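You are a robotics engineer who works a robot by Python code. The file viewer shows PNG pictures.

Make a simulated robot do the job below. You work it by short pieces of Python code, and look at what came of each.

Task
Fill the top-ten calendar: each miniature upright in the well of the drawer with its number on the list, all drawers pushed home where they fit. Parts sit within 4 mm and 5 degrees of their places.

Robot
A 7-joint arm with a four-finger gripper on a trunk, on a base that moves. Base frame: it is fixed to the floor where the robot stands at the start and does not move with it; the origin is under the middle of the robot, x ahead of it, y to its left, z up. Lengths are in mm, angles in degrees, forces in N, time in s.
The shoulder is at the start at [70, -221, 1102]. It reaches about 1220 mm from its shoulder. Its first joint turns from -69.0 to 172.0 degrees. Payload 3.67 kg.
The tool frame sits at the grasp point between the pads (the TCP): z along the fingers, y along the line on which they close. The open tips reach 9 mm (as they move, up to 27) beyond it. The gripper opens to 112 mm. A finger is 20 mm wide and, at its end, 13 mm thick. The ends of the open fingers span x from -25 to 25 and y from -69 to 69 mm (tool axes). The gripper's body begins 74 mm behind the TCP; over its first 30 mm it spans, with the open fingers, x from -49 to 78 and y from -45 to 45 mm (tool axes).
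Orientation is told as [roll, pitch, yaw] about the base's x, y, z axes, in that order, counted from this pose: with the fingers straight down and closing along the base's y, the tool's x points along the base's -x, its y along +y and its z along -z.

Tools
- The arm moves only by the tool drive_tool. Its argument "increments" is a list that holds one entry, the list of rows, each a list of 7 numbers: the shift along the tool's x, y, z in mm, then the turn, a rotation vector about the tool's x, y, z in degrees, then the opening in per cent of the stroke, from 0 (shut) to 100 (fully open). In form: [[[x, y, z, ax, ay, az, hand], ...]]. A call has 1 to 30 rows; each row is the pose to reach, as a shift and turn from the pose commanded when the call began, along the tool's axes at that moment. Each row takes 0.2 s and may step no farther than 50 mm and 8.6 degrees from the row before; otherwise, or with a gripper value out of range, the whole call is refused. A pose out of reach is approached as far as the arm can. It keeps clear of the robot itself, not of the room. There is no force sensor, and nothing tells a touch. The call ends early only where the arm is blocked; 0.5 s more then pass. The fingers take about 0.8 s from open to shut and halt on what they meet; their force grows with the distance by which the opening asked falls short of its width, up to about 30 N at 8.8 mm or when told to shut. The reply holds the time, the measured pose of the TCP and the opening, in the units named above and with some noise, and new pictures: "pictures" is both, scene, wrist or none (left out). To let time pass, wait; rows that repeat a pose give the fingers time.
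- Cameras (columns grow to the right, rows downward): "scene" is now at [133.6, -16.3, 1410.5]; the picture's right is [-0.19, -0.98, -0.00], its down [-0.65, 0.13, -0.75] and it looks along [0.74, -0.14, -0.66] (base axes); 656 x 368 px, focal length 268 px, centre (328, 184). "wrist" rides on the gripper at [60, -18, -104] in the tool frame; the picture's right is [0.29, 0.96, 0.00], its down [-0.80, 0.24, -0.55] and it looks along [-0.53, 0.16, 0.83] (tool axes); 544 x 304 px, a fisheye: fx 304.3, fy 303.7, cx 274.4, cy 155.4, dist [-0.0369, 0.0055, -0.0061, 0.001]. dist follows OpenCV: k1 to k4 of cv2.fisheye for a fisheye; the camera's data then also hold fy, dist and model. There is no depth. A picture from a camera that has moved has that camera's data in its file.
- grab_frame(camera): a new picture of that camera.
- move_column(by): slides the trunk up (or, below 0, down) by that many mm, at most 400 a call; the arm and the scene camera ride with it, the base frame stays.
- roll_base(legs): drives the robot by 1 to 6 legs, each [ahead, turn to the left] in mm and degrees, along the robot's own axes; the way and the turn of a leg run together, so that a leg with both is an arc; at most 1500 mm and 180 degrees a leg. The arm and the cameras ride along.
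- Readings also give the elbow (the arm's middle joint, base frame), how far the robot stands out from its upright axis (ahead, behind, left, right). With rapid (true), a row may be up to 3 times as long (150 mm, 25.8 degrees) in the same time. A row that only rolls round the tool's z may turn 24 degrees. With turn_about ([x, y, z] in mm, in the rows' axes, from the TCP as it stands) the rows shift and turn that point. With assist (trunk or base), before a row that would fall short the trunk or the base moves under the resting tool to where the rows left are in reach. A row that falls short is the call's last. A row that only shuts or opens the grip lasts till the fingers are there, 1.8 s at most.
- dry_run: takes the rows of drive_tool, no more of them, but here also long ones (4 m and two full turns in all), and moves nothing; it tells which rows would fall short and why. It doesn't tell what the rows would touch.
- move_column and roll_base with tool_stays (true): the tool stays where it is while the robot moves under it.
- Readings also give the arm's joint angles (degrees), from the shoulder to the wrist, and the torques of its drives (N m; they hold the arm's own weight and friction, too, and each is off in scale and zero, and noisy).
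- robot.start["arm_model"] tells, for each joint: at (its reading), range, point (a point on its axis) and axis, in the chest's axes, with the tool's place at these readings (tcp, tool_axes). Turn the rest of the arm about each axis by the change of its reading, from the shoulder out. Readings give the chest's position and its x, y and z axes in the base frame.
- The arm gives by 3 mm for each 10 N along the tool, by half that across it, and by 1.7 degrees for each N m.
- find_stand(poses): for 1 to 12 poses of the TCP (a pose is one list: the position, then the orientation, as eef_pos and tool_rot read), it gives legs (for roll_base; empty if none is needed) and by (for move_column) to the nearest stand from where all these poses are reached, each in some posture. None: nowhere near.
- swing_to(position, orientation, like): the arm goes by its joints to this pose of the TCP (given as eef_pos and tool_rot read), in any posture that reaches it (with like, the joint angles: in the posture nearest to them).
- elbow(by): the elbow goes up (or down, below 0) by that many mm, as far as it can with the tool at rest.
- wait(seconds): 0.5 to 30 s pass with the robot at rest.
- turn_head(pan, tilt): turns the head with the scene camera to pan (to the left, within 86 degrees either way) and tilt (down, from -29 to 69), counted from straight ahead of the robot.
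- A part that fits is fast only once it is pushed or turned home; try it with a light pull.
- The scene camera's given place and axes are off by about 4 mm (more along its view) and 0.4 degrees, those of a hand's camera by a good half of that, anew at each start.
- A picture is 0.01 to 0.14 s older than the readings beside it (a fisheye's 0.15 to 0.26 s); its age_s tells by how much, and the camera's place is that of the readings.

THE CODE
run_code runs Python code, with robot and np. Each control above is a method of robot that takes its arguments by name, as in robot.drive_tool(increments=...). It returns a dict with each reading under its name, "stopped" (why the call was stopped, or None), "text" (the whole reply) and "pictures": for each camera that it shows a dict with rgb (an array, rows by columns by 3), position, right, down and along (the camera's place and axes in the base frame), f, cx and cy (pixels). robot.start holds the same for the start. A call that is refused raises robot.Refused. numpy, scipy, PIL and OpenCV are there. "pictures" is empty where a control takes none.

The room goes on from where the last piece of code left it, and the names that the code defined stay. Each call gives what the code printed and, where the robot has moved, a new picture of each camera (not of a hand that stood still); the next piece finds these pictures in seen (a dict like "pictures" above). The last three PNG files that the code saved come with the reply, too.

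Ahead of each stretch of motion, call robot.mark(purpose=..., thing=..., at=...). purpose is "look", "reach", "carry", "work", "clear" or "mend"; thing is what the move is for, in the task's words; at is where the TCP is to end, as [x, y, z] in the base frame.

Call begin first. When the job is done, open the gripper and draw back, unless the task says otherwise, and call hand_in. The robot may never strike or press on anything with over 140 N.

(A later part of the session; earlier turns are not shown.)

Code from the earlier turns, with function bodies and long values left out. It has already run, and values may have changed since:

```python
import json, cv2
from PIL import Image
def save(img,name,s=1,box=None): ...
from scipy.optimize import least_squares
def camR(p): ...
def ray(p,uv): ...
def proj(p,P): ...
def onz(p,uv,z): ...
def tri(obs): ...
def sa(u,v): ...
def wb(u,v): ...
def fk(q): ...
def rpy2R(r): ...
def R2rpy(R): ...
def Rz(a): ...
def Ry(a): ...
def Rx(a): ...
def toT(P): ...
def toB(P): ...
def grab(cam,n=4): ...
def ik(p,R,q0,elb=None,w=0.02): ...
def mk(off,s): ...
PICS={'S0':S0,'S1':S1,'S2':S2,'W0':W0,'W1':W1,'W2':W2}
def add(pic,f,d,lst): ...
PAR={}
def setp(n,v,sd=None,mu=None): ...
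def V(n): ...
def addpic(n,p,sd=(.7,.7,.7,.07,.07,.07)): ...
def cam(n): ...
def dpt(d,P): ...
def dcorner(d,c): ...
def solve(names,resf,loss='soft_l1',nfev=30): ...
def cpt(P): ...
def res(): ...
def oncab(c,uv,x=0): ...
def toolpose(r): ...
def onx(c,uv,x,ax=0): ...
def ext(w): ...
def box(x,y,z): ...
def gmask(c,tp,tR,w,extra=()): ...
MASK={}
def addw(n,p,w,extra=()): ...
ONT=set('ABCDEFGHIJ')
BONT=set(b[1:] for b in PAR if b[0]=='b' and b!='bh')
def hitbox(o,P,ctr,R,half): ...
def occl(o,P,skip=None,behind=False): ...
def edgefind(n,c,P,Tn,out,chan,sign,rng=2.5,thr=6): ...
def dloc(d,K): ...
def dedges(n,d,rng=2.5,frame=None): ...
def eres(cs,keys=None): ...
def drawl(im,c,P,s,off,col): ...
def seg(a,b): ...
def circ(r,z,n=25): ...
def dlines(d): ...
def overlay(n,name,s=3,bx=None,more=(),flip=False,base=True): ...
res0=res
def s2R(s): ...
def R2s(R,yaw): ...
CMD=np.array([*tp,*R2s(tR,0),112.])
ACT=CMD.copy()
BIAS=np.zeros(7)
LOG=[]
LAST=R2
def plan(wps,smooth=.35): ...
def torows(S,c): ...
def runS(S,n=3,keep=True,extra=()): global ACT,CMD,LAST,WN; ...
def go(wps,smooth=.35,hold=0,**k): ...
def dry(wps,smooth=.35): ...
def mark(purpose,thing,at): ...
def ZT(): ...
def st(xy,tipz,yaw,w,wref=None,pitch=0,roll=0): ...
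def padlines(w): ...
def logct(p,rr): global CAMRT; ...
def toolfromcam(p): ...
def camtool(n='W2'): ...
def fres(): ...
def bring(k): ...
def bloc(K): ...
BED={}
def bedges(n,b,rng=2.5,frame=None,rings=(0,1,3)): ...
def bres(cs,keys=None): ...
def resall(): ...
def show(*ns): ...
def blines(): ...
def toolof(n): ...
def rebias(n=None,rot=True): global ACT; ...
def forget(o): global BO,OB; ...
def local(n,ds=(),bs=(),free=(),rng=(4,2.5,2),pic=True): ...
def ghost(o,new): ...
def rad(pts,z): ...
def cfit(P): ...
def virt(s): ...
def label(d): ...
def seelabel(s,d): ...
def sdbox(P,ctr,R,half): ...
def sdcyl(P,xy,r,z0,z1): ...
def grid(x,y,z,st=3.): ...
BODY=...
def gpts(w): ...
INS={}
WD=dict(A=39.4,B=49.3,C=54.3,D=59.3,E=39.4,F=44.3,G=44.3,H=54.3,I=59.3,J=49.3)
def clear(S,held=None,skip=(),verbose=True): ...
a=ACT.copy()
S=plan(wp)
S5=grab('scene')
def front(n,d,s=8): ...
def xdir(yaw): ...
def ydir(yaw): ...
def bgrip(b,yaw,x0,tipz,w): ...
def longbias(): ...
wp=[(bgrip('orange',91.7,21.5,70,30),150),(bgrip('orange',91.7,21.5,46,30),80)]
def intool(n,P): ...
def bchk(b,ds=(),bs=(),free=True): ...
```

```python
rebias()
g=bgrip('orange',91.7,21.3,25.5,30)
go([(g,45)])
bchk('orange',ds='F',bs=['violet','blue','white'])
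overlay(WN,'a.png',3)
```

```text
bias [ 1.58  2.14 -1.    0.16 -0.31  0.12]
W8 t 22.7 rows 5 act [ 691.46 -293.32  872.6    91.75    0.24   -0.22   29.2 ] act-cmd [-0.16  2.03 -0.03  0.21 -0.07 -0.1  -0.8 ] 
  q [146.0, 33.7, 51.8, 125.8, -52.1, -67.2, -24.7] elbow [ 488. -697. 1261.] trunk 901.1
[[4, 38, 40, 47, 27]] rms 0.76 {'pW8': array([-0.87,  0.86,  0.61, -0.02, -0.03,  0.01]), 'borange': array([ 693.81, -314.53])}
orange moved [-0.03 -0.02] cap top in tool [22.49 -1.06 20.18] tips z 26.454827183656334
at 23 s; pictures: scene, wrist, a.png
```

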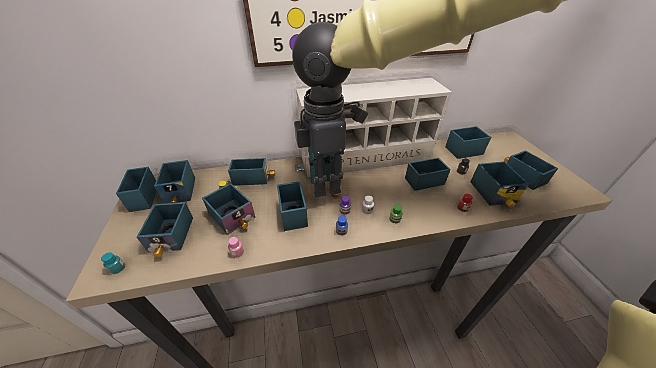

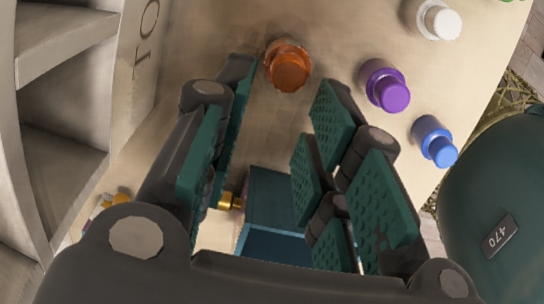

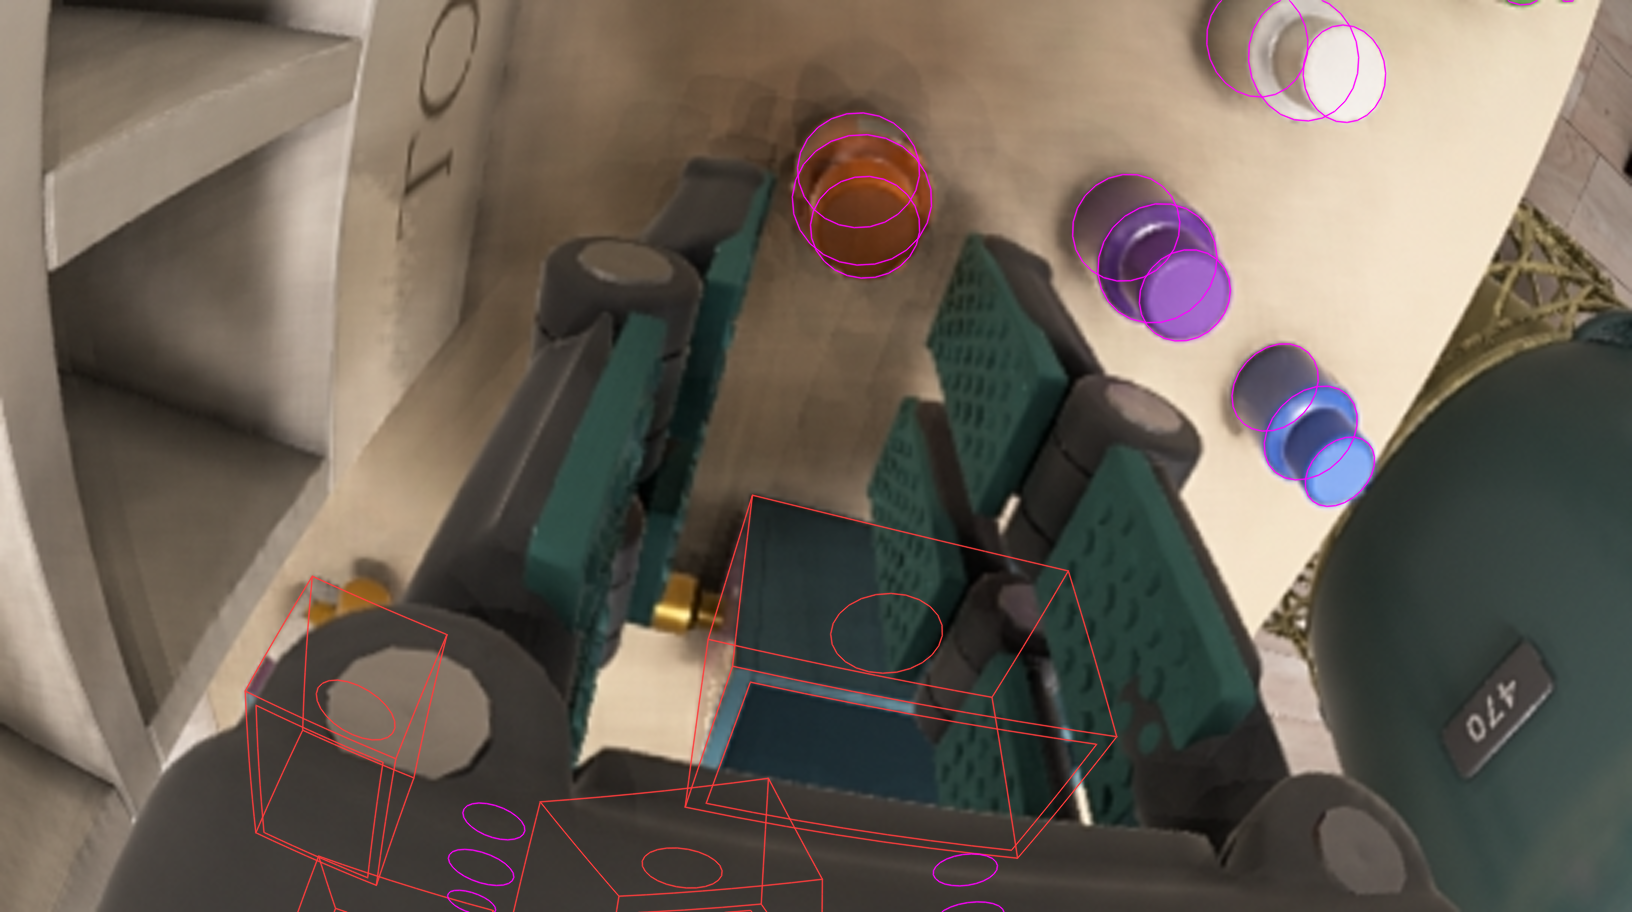

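```python
def rebias(n=None,rot=False):
    global ACT
    tp,tR=toolof(n or WN); ACT=np.array([*tp,*R2s(tR,CMD[3]),ACT[6]]); BIAS[:3]=(ACT-CMD)[:3]; BIAS[3]=(ACT-CMD)[3] if rot else .1; BIAS[4:6]=0; print('bias',(ACT-CMD)[:6])
def here(): return CMD+BIAS
rebias()
g=here(); g[:2]+=1.3*xdir(g[3]); g[2]-=.5; g[4:6]=0; g[6]=20; g2=g.copy(); g2[6]=7
S=np.array([g,g,g2,g2])-BIAS
runS(S)
bchk('orange',ds='F',bs=['violet','blue','white'])
overlay(WN,'a.png',8,(200,10,380,150))
```

```text
bias [ 0.37  3.35 -0.05  0.19 -0.09 -0.11]
W9 t 23.7 rows 4 act [ 693.18 -292.69  872.96   91.72   -0.12    0.04   15.9 ] act-cmd [ 1.51  3.96  0.83  0.18 -0.12  0.04  8.9 ] 
  q [145.9, 34.0, 51.8, 125.7, -51.9, -67.2, -25.0] elbow [ 487. -694. 1258.] trunk 901.1
[[1, 24, 46, 48, 29]] rms 0.81 {'pW9': array([ 0.33, -0.12,  0.73,  0.02,  0.01, -0.01]), 'borange': array([ 693.78, -314.52])}
orange moved [-0.03  0.01] cap top in tool [22.03 -0.37 19.73] tips z 26.137492937532443
at 24 s; pictures: scene, wrist, a.png
```

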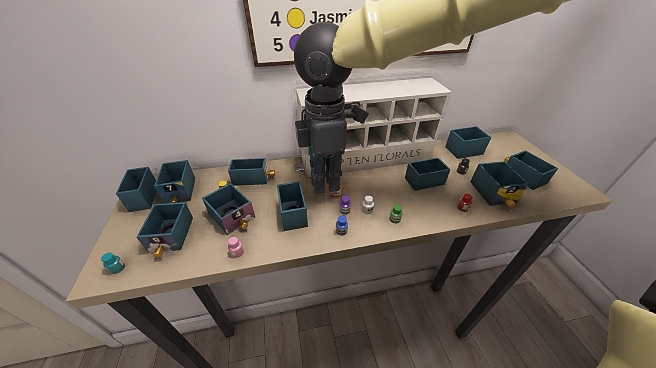

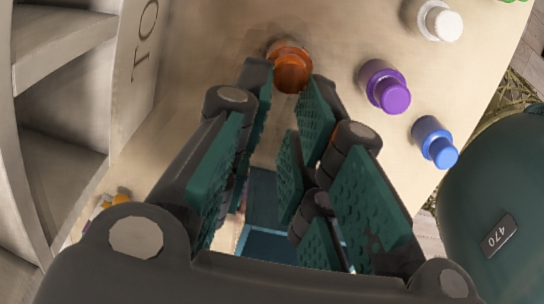

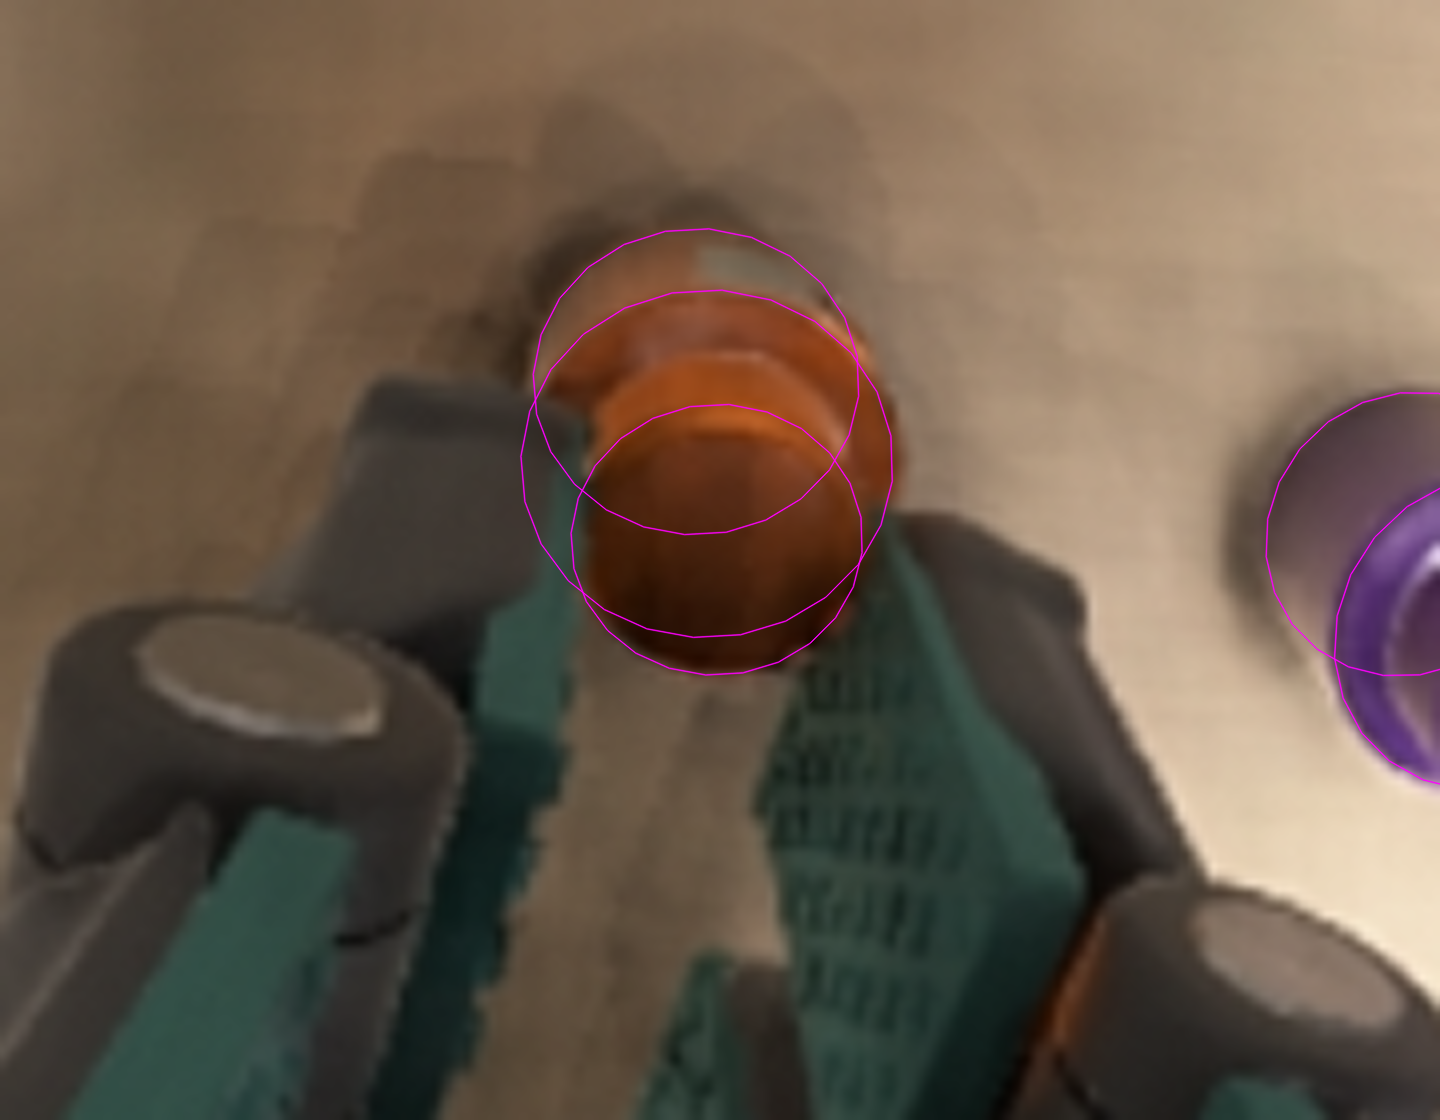

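```python
HB=intool(WN,[*V('borange'),ZT()]); print(HB)
ghost('orange','orange0'); BONT.discard('orange')
def heldb(HB): return np.vstack([circ(10.8,0),circ(10.8,-20)])+HB
def overwell(d,yaw,HB,zb,w):
    R=s2R([0,0,0,yaw,0,0]); return np.array([*(dpt(d,[WX,0,zb])-R@HB),yaw,0,0,w])
WX=-.2
rebias(); a=here(); a[2]+=70; a[6]=7
BIAS0=BIAS.copy(); BIAS[:3]=[1.3,1.8,-.6]; a[:3]+=BIAS[:3]-BIAS0[:3]
wp=[(a,150),(overwell('B',91.7,HB,72,7),210),(overwell('B',91.7,HB,57,7),70)]
S=plan(wp); S2_=S.copy(); S2_[:,6]=16; clear(S2_,heldb(HB)); dry(wp)
clear(overwell('B',91.7,HB,3,16)-BIAS)
mark('carry','Neroli miniature (orange) to the well of drawer 7',overwell('B',91.7,HB,3,7))
go(wp,extra=[heldb(HB)])
overlay(WN,'a.png',3)
```

```text
[22.09 -0.39 52.51]
bias [ 1.09  4.11  0.14  0.19 -0.1   0.03]
clearance {'violet': (21.1, 0), 'cab': (17.7, 1), 'table': (7.6, 0), 'F': (22.3, 4), 'B': (11.0, 12)}
14 rows
every row is in reach
clearance {'B': (2.7, 0), 'A': (2.5, 0)}
W10 t 27.0 rows 14 act [770.23  29.96 928.82  91.76  -0.16   0.08  15.9 ] act-cmd [ 0.82  3.33 -1.02  0.16 -0.16  0.08  8.9 ] 
  q [137.4, -0.1, 64.0, 91.3, -39.7, -71.6, -21.8] elbow [ 589. -399. 1274.] trunk 902.4
at 27 s; pictures: scene, wrist, a.png
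```

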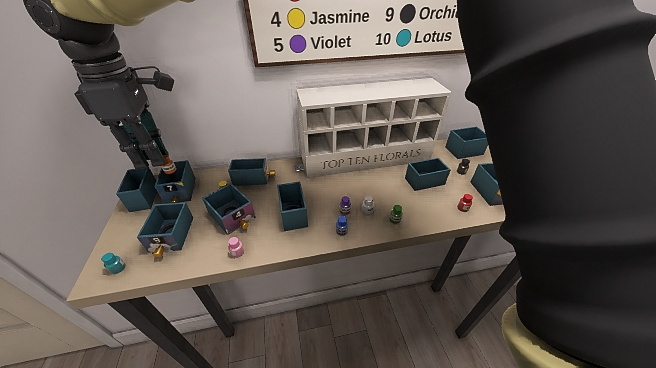

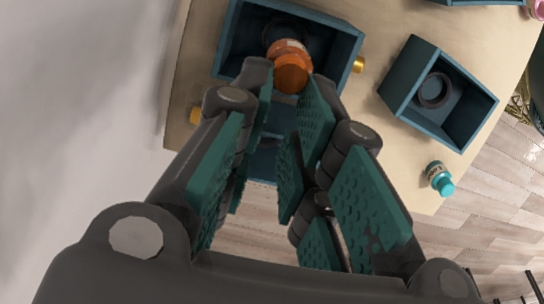

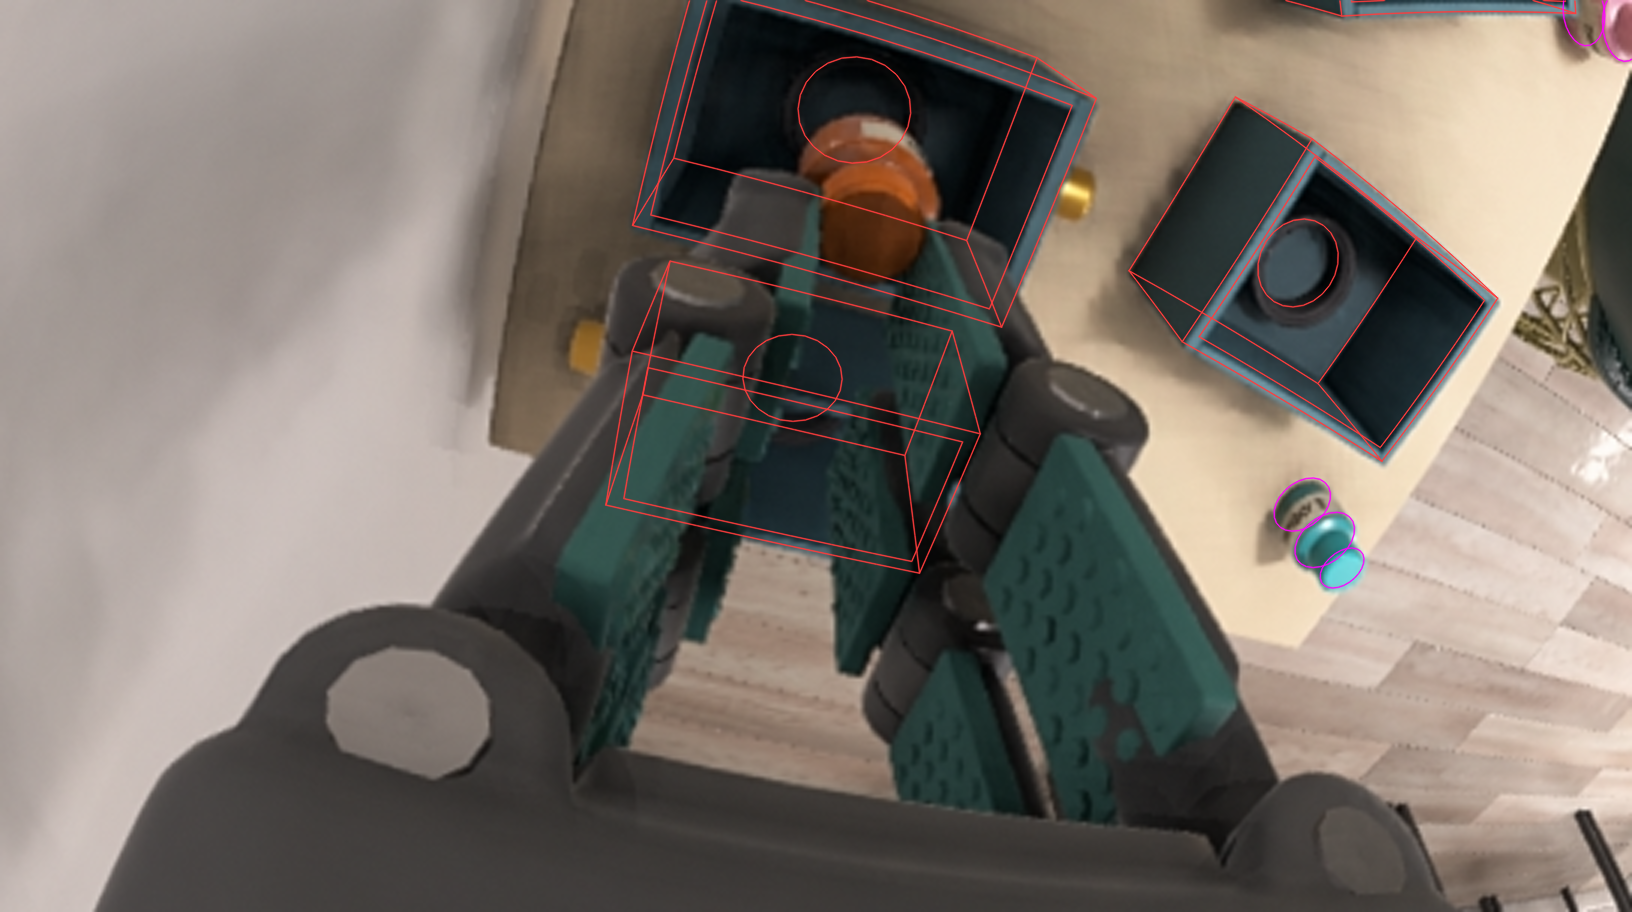

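```python
FLIP=np.diag([1.,-1,-1])
def inhand(b,HB,n=None,tilt=1.):
    n=n or WN; tp,tR=toolof(n); m=MASK[n]; MASK[n]=gmask(cam(n),tp,tR,PICS[n]['w']+1.5); c=cam(n); x=np.array([*HB[:2],0,0]); top=HB[2]-28
    def fr(x):
        Rl=Rx(x[2])@Ry(x[3])@FLIP; return tp+tR@(np.array([x[0],x[1],top])-Rl@[0,0,28]),tR@Rl
    keepO,keepB=set(ONT),set(BONT); ONT.clear(); BONT.clear()
    try:
        for g in (3.5,2.5,2):
            k=bedges(n,b,g,fr(x)); K,uv,nn=BED.pop((n,b))
            def f(x):
                o,R=fr(x); return np.concatenate([((proj(c,bloc(K)@R.T+o)-uv)*nn).sum(1)/.6,x[2:]/tilt,[x[1]/.5]])
            s=least_squares(f,x,loss='soft_l1'); x=s.x
    finally: ONT.update(keepO); BONT.update(keepB); MASK[n]=m
    o,R=fr(x); H=(o-tp)@tR; print('in hand',k,'grip xy, tilt',x,'bottom',H,'rms',s.fun.std().round(2))
    return H,[l@R.T+o for l in blines()]
def inwell(d,H,n=None):
    tp,tR=toolof(n or WN); p=(tp+tR@H-dpt(d,[WX,0,0]))@Rz(V('d'+d)[2]); print('bottle bottom rel. well',p,'yaw',R2s(tR,CMD[3])-[V('d'+d)[2],0,0]); return p
def dlines(d):
    ls=[]; cs=[(1,1),(1,-1),(-1,-1),(-1,1)]
    for i in range(4):
        a,b=cs[i],cs[(i+1)%4]
        for z,inn in ((1,0),(1,1),(0,0)): ls.append(dloc(d,seg([*a,z,inn],[*b,z,inn])))
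    return ls+[circ(12,12)+[WX,0,0],circ(15.7,12)+[WX,0,0]]
def gam(name,g=.55):
    im=np.array(Image.open(name)); Image.fromarray((255*(im/255.)**g).astype(np.uint8)).save(name)
local(WN,ds='ABCD',bs=['teal'],rng=(4,2.5,2))
sd=solve(list(PAR),resall,nfev=3); show('mW','camt','zt','dB','dA','dC','p'+WN,'sB','L')
H,ls=inhand('orange',HB); inwell('B',H)
overlay(WN,'a.png',9,(200,0,380,125),more=ls); gam('a.png')
```

```text
[[8, 65, 120, 12, 47]] rms 0.9 {'pW10': array([ 0.03, -1.23,  0.63,  0.01, -0.02,  0.  ])}
mW [ 0.32 -1.05  0.55 -0.18 -0.15 -0.17] [0.26 0.4  0.58 0.05 0.05 0.05]
camt [  60.2   -18.38 -103.16] [0.24 0.22 0.3 ]
zt [819.53] [0.7]
dB [771.26   6.54 181.7 ] [0.31 0.32 0.1 ]
dA [763.35  76.41   3.19] [0.36 0.37 0.11]
dC [650.8   -0.67 173.69] [0.32 0.33 0.11]
pW10 [-0.06 -0.67  0.25  0.01  0.    0.01] [0.31 0.28 0.27 0.04 0.04 0.04]
sB [49.33 50.59] [0.1  0.15]
L [73.96] [0.09]
in hand 29 grip xy, tilt [22.3  -0.24  0.35 -0.14] bottom [22.23 -0.41 52.51] rms 0.42
bottle bottom rel. well [ 0.24 -0.88 56.13] yaw [-89.95  -0.15   0.08]
at 27 s; pictures: a.png
```

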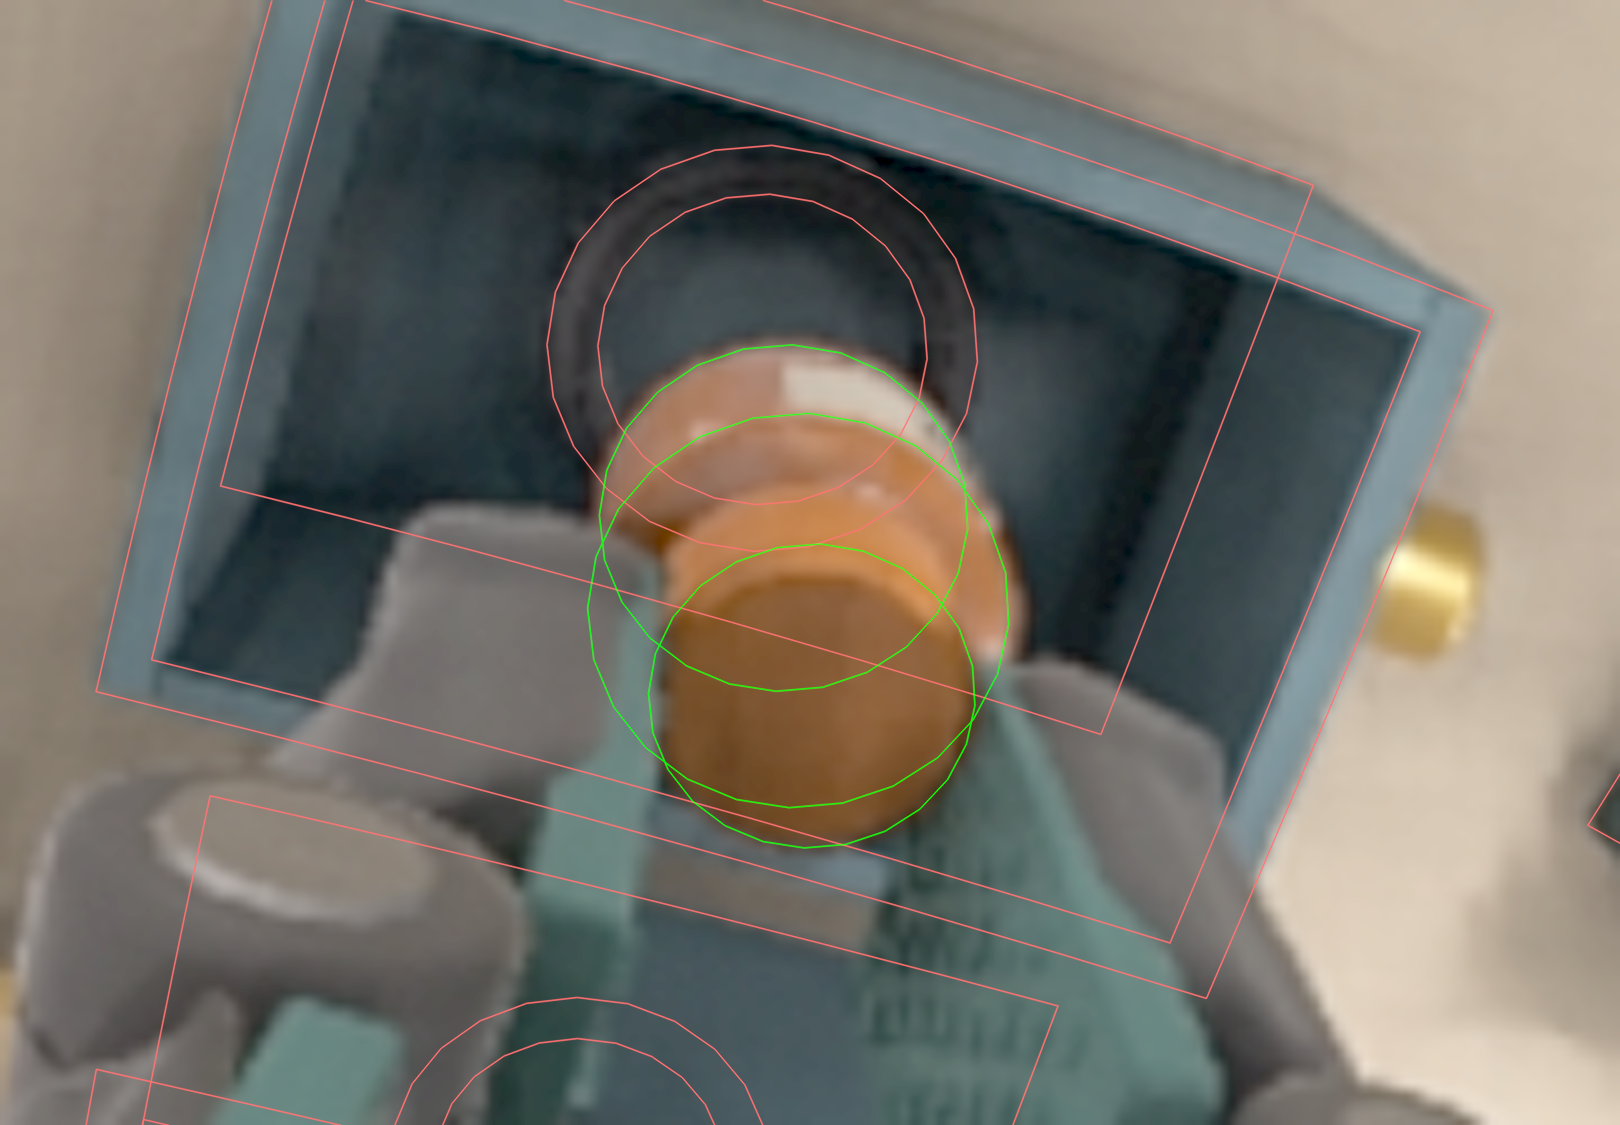

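```python
HB=np.array([22.2,-.15,52.5]); rebias()
go([(overwell('B',91.7,HB,16,7),45)],extra=[heldb(HB)])
local(WN,ds='ABC',bs=['teal'],rng=(4,2.5,2))
inwell('B',HB)
overlay(WN,'a.png',7,(180,0,410,150),more=inhand('orange',HB)[1]); gam('a.png')
```

```text
bias [ 0.78  2.87 -1.6   0.15 -0.15  0.08]
W11 t 28.8 rows 7 act [771.5   27.97 889.2   91.79  -0.07  -0.04  15.9 ] act-cmd [ 1.62  2.11 -0.43  0.19 -0.07 -0.04  8.9 ] 
  q [135.7, -0.6, 62.5, 93.3, -41.4, -68.3, -20.8] elbow [ 599. -398. 1262.] trunk 902.2
[[5, 61, 120, 49]] rms 0.71 {'pW11': array([ 0.6 ,  0.88,  0.44, -0.04,  0.05,  0.05])}
bottle bottom rel. well [ 0.17 -0.09 17.3 ] yaw [-89.92  -0.09   0.04]
in hand 26 grip xy, tilt [22.29 -0.33 -0.09 -0.03] bottom [22.28 -0.28 52.5 ] rms 0.49
at 29 s; pictures: scene, wrist, a.png
```

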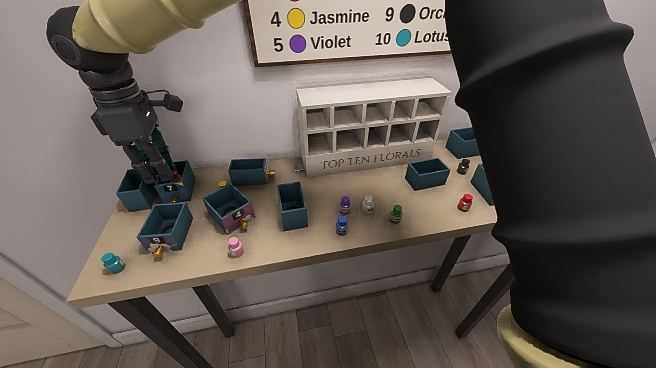

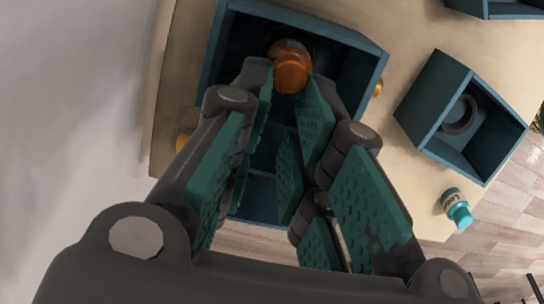

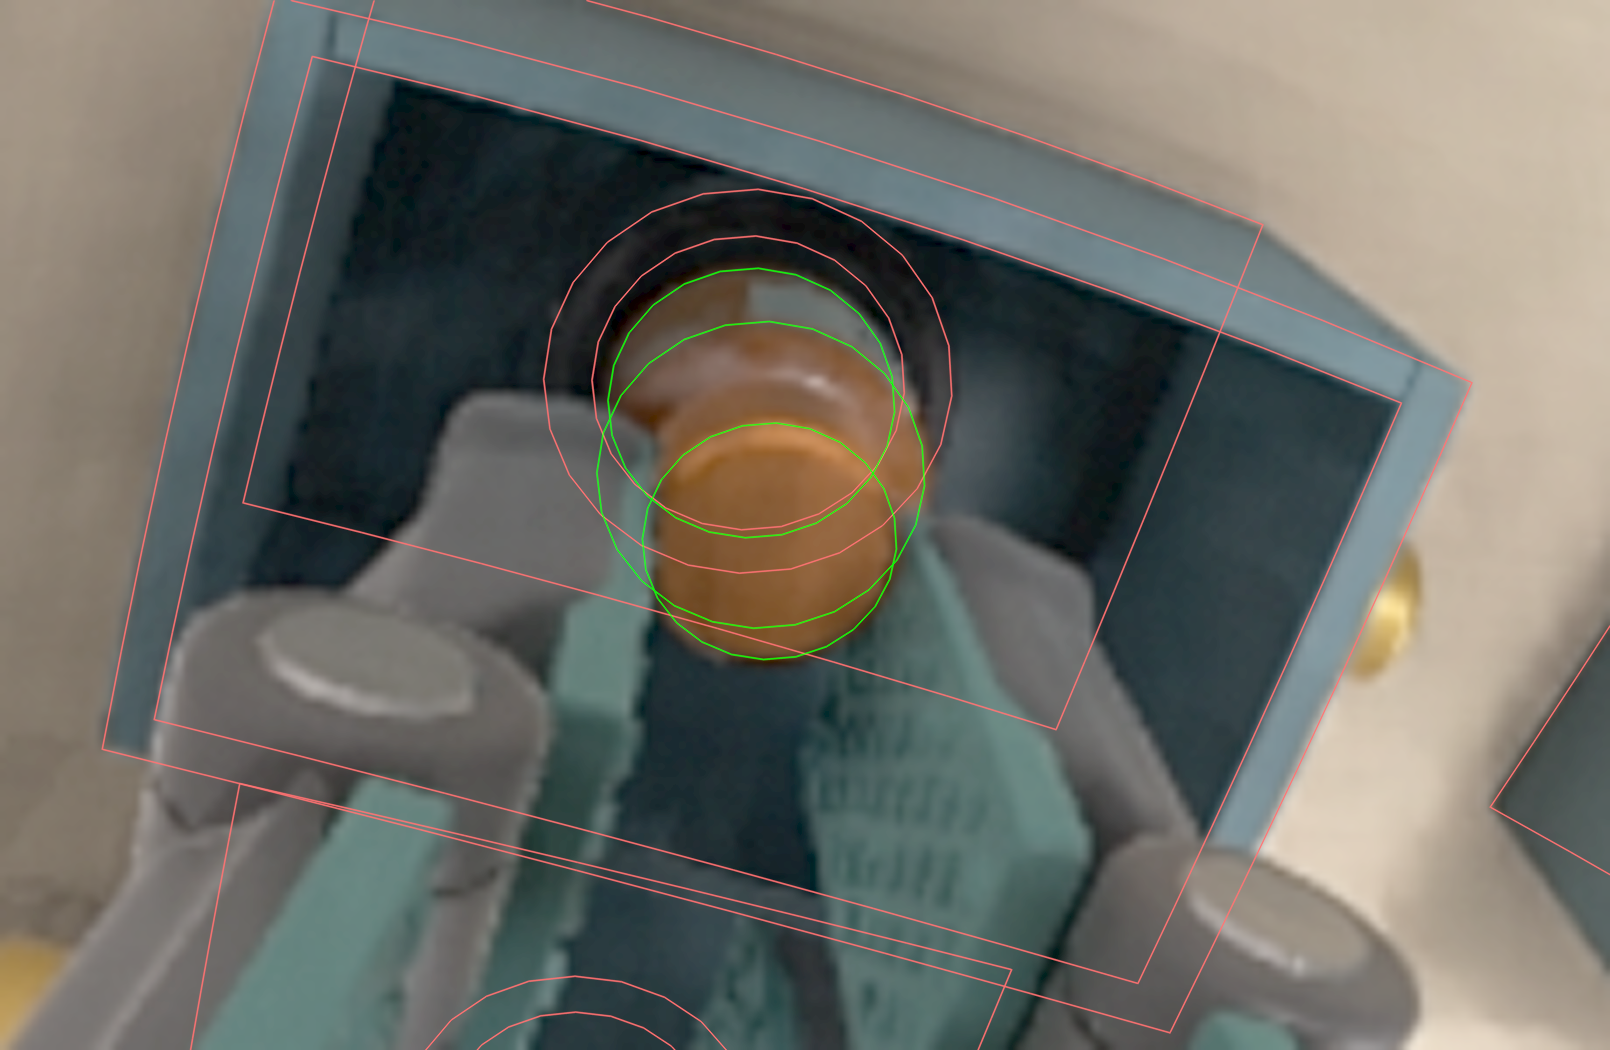

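```python
rebias()
go([(overwell('B',91.7,HB,2.,7),30)],extra=[heldb(HB)])
local(WN,ds='ABC',bs=['teal'],rng=(4,2.5,2))
inwell('B',HB)
H,ls=inhand('orange',HB)
overlay(WN,'a.png',7,(180,0,410,150),more=ls); gam('a.png'); print(LAST['joint torques'],LOG[-2][2]['joint torques'])
```

```text
bias [ 0.61  2.87 -0.26  0.18 -0.09  0.04]
W12 t 30.0 rows 5 act [769.63  28.52 875.02  91.72   0.11   0.02  15.9 ] act-cmd [-0.41  2.66  0.73  0.12  0.11  0.02  8.9 ] 
  q [135.4, -1.0, 61.8, 93.9, -41.8, -67.2, -20.5] elbow [ 603. -392. 1263.] trunk 902.4
[[5, 54, 120, 46]] rms 0.72 {'pW12': array([-0.55, -0.23, -1.11, -0.01,  0.02, -0.06])}
bottle bottom rel. well [0.28 0.88 3.83] yaw [-89.92   0.1    0.  ]
in hand 24 grip xy, tilt [22.16 -0.32 -2.38 -1.94] bottom [21.21  0.84 52.46] rms 0.85
[39.86, 7.58, 15.98, -10.53, 0.28, 0.61, -0.1] [42.72, 9.29, 16.34, -12.58, 0.0, 0.08, -0.12]
at 30 s; pictures: scene, wrist, a.png
```

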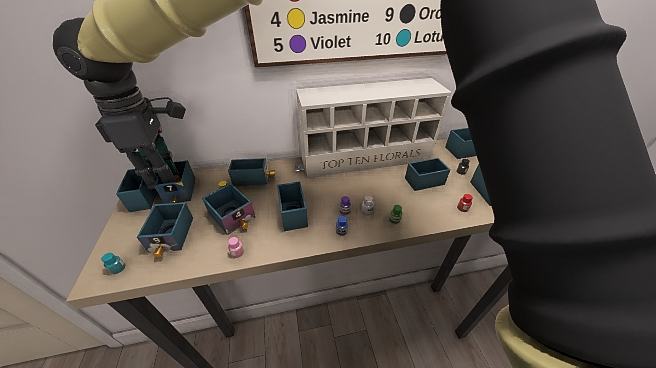

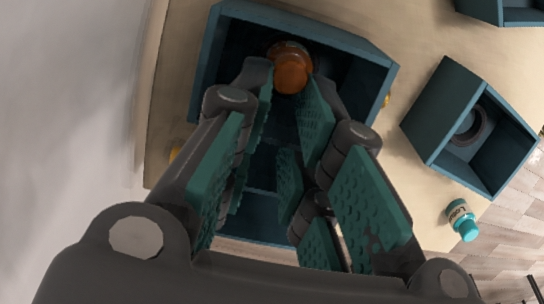

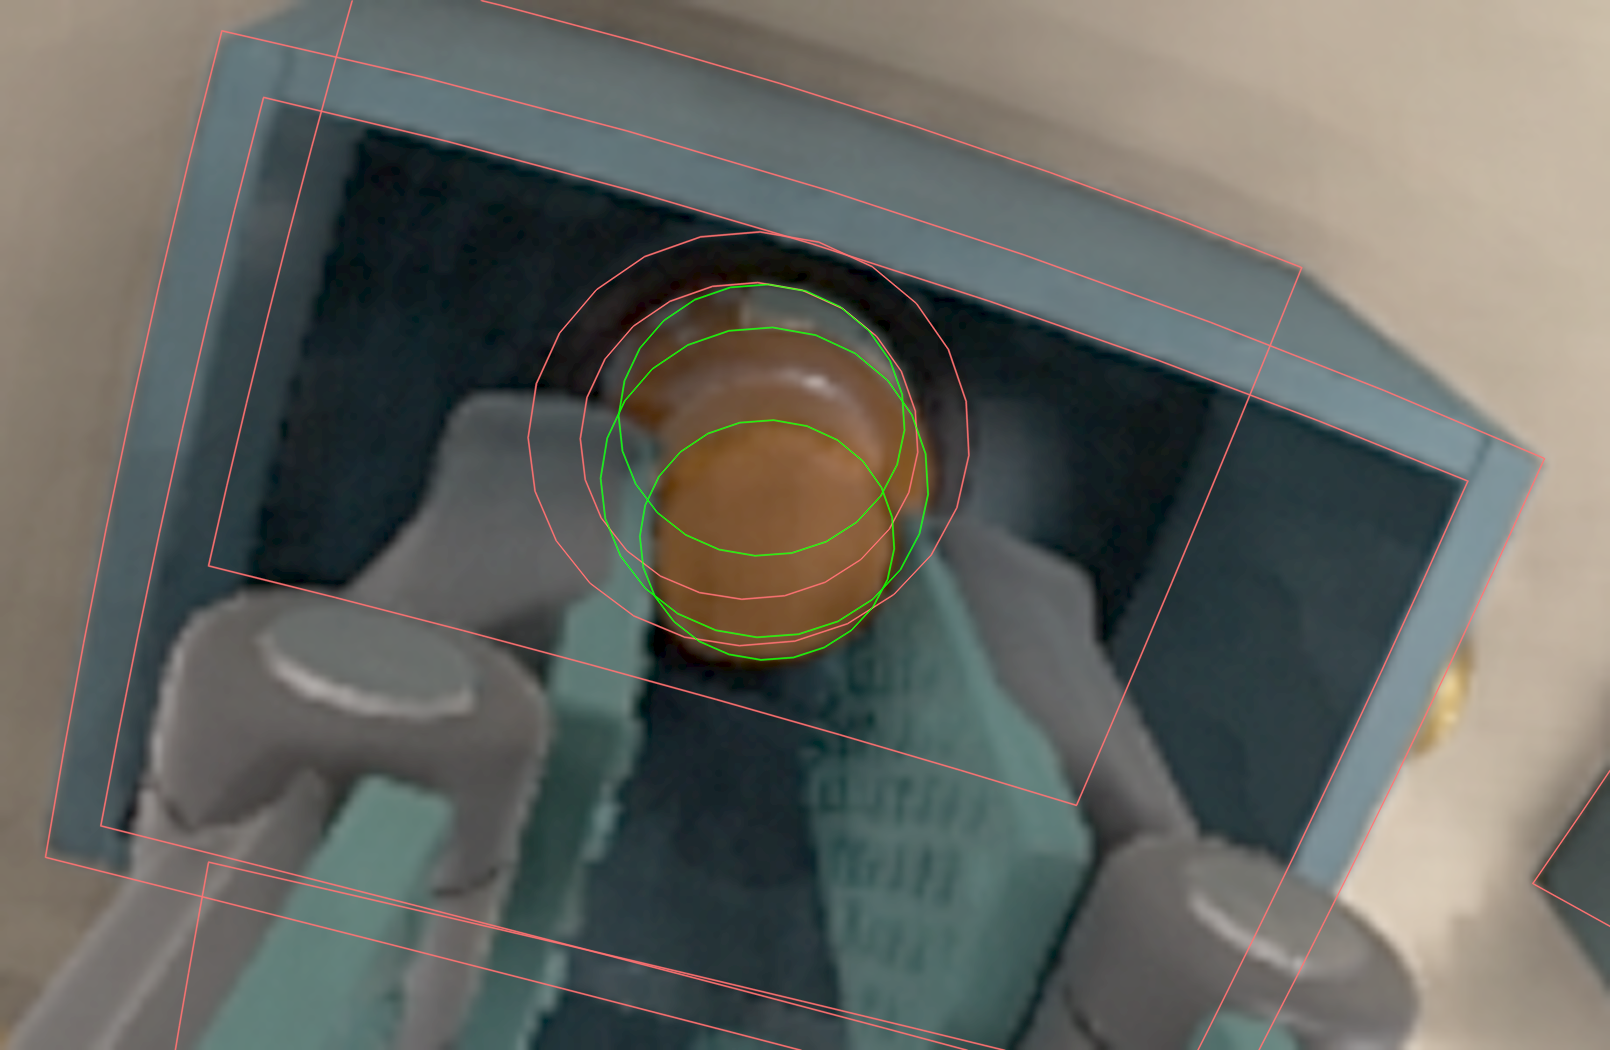

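```python
def dgrip(d,tipz,w,xd=40,yaw=None):
    a=V('d'+d)[2]-180; yaw=a+360*np.round(((CMD[3] if yaw is None else yaw)-a)/360)
    return st(dpt(d,[xd,0,0])[:2],tipz,yaw,w,WD[d])
rebias(); BIAS[2]=-.5
a=here(); a[6]=25; b=a.copy(); b[2]+=36
g=dgrip('B',62,60,yaw=0); g2=dgrip('B',56,60,yaw=0)
mark('clear','Neroli miniature (orange)',b)
S=np.array([a,a])-BIAS; runS(S,n=1)
mark('reach','drawer 7',dgrip('B',28,60,yaw=0))
wp=[(b,80),(g,150),(g2,60)]
clear(plan(wp)); clear(dgrip('B',28,60,yaw=0)-BIAS)
go(wp,smooth=.25)
local(WN,ds='ABCDE',bs=['yellow'],free=['dB'],rng=(4,2.5,2))
def dchk(d):
    tp,tR=toolof(WN); print('TCP in drawer',(tp-dpt(d,[0,0,0]))@Rz(V('d'+d)[2])-[0,0,ext(WD[d])],'yaw',(R2s(tR,CMD[3])-[V('d'+d)[2]-180,0,0]+180)%360-180)
dchk('B')
overlay(WN,'a.png',3,more=[dpt('B',l+[WX,0,3.5]) for l in blines()]); gam('a.png',.7)
```

```text
bias [0.33 2.08 1.53 0.18 0.1  0.  ]
W13 t 30.8 rows 2 act [770.54  28.66 873.81  91.75  -0.22  -0.18  24.6 ] act-cmd [ 0.5   2.8  -0.48  0.15 -0.22 -0.18 -0.4 ] 
  q [135.3, -0.8, 61.8, 94.2, -41.9, -66.6, -20.4] elbow [ 602. -392. 1258.] trunk 902.2
clearance {'B': (1.7, 1), 'A': (3.1, 1), 'C': (24.5, 15)}
clearance {'C': (19.2, 0), 'B': (5.3, 0), 'A': (4.4, 0)}
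W14 t 34.4 rows 15 act [732.56   5.86 900.64   1.64  -0.01   0.28  59.5 ] act-cmd [ 1.6   2.58 -1.63  0.04 -0.01  0.28 -0.5 ] 
  q [154.3, -8.2, 46.9, 99.9, -15.6, -57.2, 51.6] elbow [ 469. -330. 1349.] trunk 902.1
[[8, 52, 19, 21, 112, 42]] rms 0.95 {'pW14': array([-0.02, -0.88, -0.76, -0.05,  0.04, -0.02]), 'dB': array([771.22,   6.56, 181.63])}
TCP in drawer [39.72 -0.17 55.07] yaw [ 0.05 -0.05  0.32]
at 34 s; pictures: scene, wrist, a.png
```

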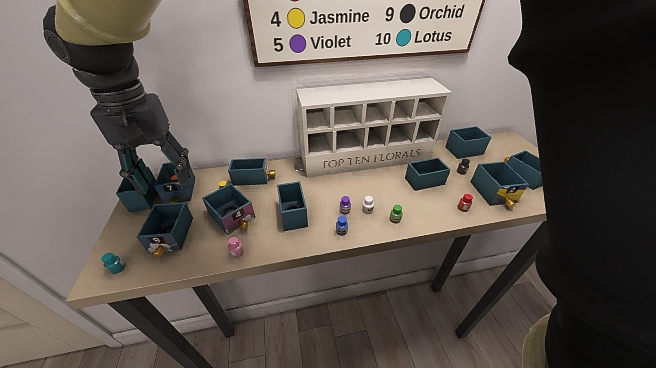

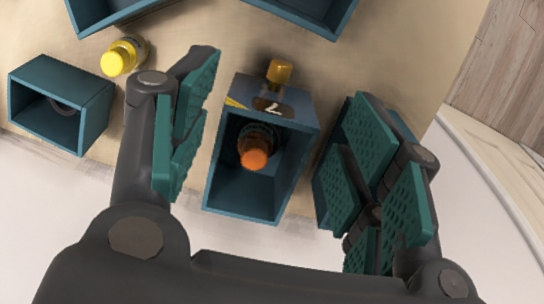

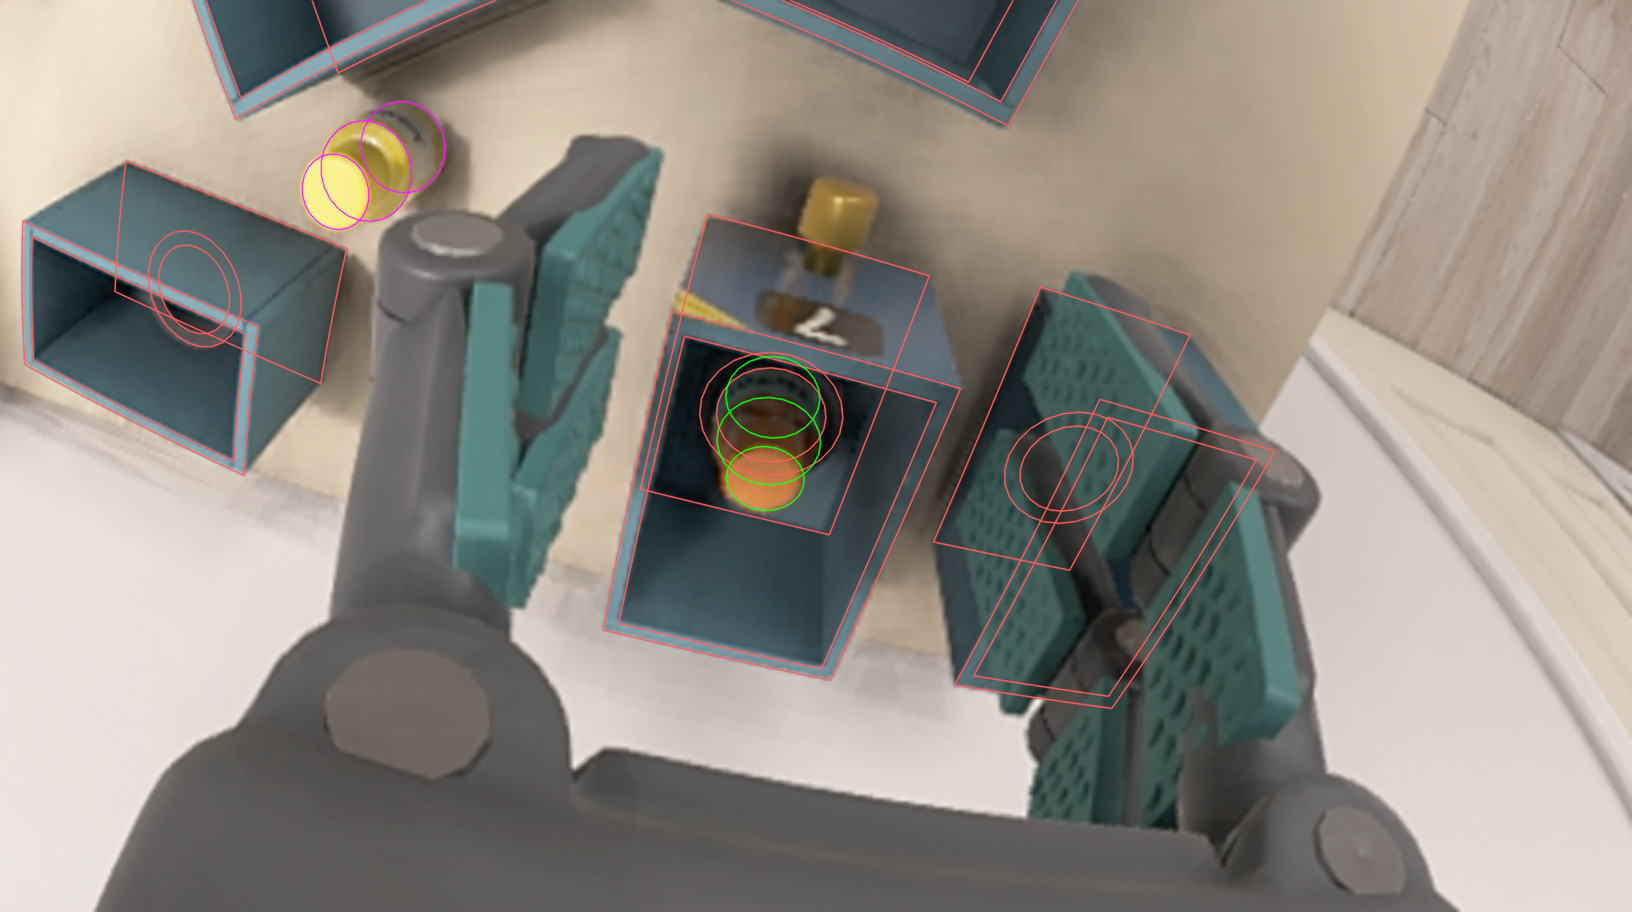

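```python
SW=[[52,62,42,57,47],[47,57,52,42,62]]
SLOT=dict(B=(0,0),I=(0,1),A=(0,2),H=(0,3),F=(0,4),G=(1,0),C=(1,1),J=(1,2),E=(1,3),D=(1,4))
setp('cw',[8,8,0],[1,1,.7]); setp('cz',[57,110.5,117.3,163],2)
def slot(r,i):
    tl,td,dw=V('cw'); y0=-(tl+sum(SW[r][:i])+i*(td+dw)); z=V('cz'); return y0,y0-SW[r][i]-dw,z[2*r],z[2*r+1]
def cloc(K):
    "K rows: r,i,fy,fz (r=2: outer frame)"
    T=np.array([[slot(r,i) for i in range(5)] for r in (0,1)]+[[(0,-V('cs')[1],0,V('cs')[2])]*5]); t=T[K[:,0].astype(int),K[:,1].astype(int)]
    return np.stack([0*K[:,0],t[:,0]+K[:,2]*(t[:,1]-t[:,0]),t[:,2]+K[:,3]*(t[:,3]-t[:,2])],1)
CED={}; FULL=set()
def cedges(n,rng=2.5,thr=5):
    c=cam(n); out=[]; I=np.eye(3); f=np.linspace(.12,.88,9); fish=c.get('model')=='fisheye'
    def run(K,T,O,sign):
        K=np.array(K,float); P=cpt(cloc(K)); ok,uv,nn=edgefind(n,c,P,T,O,[1/3]*3,sign,rng,thr); ok&=~occl(c['position'],P,'cab')
        ok&=((P-c['position'])@c['along']>15)
        for d,kc in INS.items(): ok&=~hitbox(c['position'],P,kc,I,np.array([10,8,8.]))[0]
        out.append((K[ok],uv[ok],nn[ok]))
    if c['position'][0]>V('cab')[0]-12: return 0
    for r in (0,1):
        for i in range(5):
            if (r,i) in FULL: continue
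            y0,y1,z0,z1=slot(r,i); o=(c['position']-cpt([0,0,0]))@Rz(V('cab')[2])
            run([[r,i,0,a] for a in f],I[2],I[1],1 if (o[1]>y0 or not fish) else 0); run([[r,i,1,a] for a in f],I[2],-I[1],1 if (o[1]<y1 or not fish) else 0)
            run([[r,i,a,1] for a in f],I[1],I[2],1)
            if fish: run([[r,i,a,0] for a in f],I[1],-I[2],0)
    run([[2,0,a,1] for a in np.linspace(.02,.98,40)],I[1],I[2],1)
    K,uv,nn=[np.concatenate(x) for x in zip(*out)]
    if len(K)>=5: CED[n]=(K,uv,nn)
    return len(K)
def cres(cs,ns=None): return [((proj(cs[n],cpt(cloc(K)))-uv)*nn).sum(1)/.7 for n,(K,uv,nn) in CED.items() if ns is None or n in ns]
def clines():
    ls=[]
    for r,i in [(r,i) for r in (0,1) for i in range(5)]+[(2,0)]:
        q=[(0,0),(1,0),(1,1),(0,1)]
        for j in range(4): ls.append(cpt(cloc(np.linspace([r,i,*q[j]],[r,i,*q[(j+1)%4]],8 if r<2 else 40))))
    return ls
def resall():
    cs={n:cam(n) for n in PICS}
    return np.concatenate([res0()*.5]+eres(cs)+fres()+bres(cs)+cres(cs))
show('cab','cs')
for g in (2.,1.5):
    print([cedges(n,g) for n in ('S0','S1','S2')])
    sd=solve(['cab','cs','cw','cz'],lambda:np.concatenate([res0()*.5]+cres({n:cam(n) for n in PICS})),nfev=6); show('cab','cs','cw','cz')
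overlay('S2','a.png',10,(292,72,457,182),more=clines(),base=False)
overlay('W7','b.png',5,(0,0,200,280),more=clines(),base=False)
overlay('W8','c.png',5,(0,0,200,280),more=clines(),base=False)
```

```text
cab [ 761.55 -264.9     0.62] [1.57 0.79 0.33]
cs [ 82.34 307.15 170.35] [1.96 1.64 1.14]
[288, 269, 306]
cab [ 760.16 -264.13    0.49] [0.56 0.58 0.1 ]
cs [ 81.98 306.37 171.6 ] [1.57 1.15 0.35]
cw [ 7.01  7.7  -0.05] [0.58 0.18 0.18]
cz [ 56.98 112.17 117.33 164.93] [2.   0.42 2.   0.35]
[285, 289, 302]
cab [ 760.4  -264.16    0.47] [0.54 0.58 0.09]
cs [ 81.78 306.33 171.65] [1.57 1.15 0.34]
cw [ 7.04  7.66 -0.  ] [0.58 0.18 0.18]
cz [ 57.   112.01 117.3  164.81] [2.   0.41 2.   0.35]
at 34 s; pictures: a.png, b.png, c.png
```

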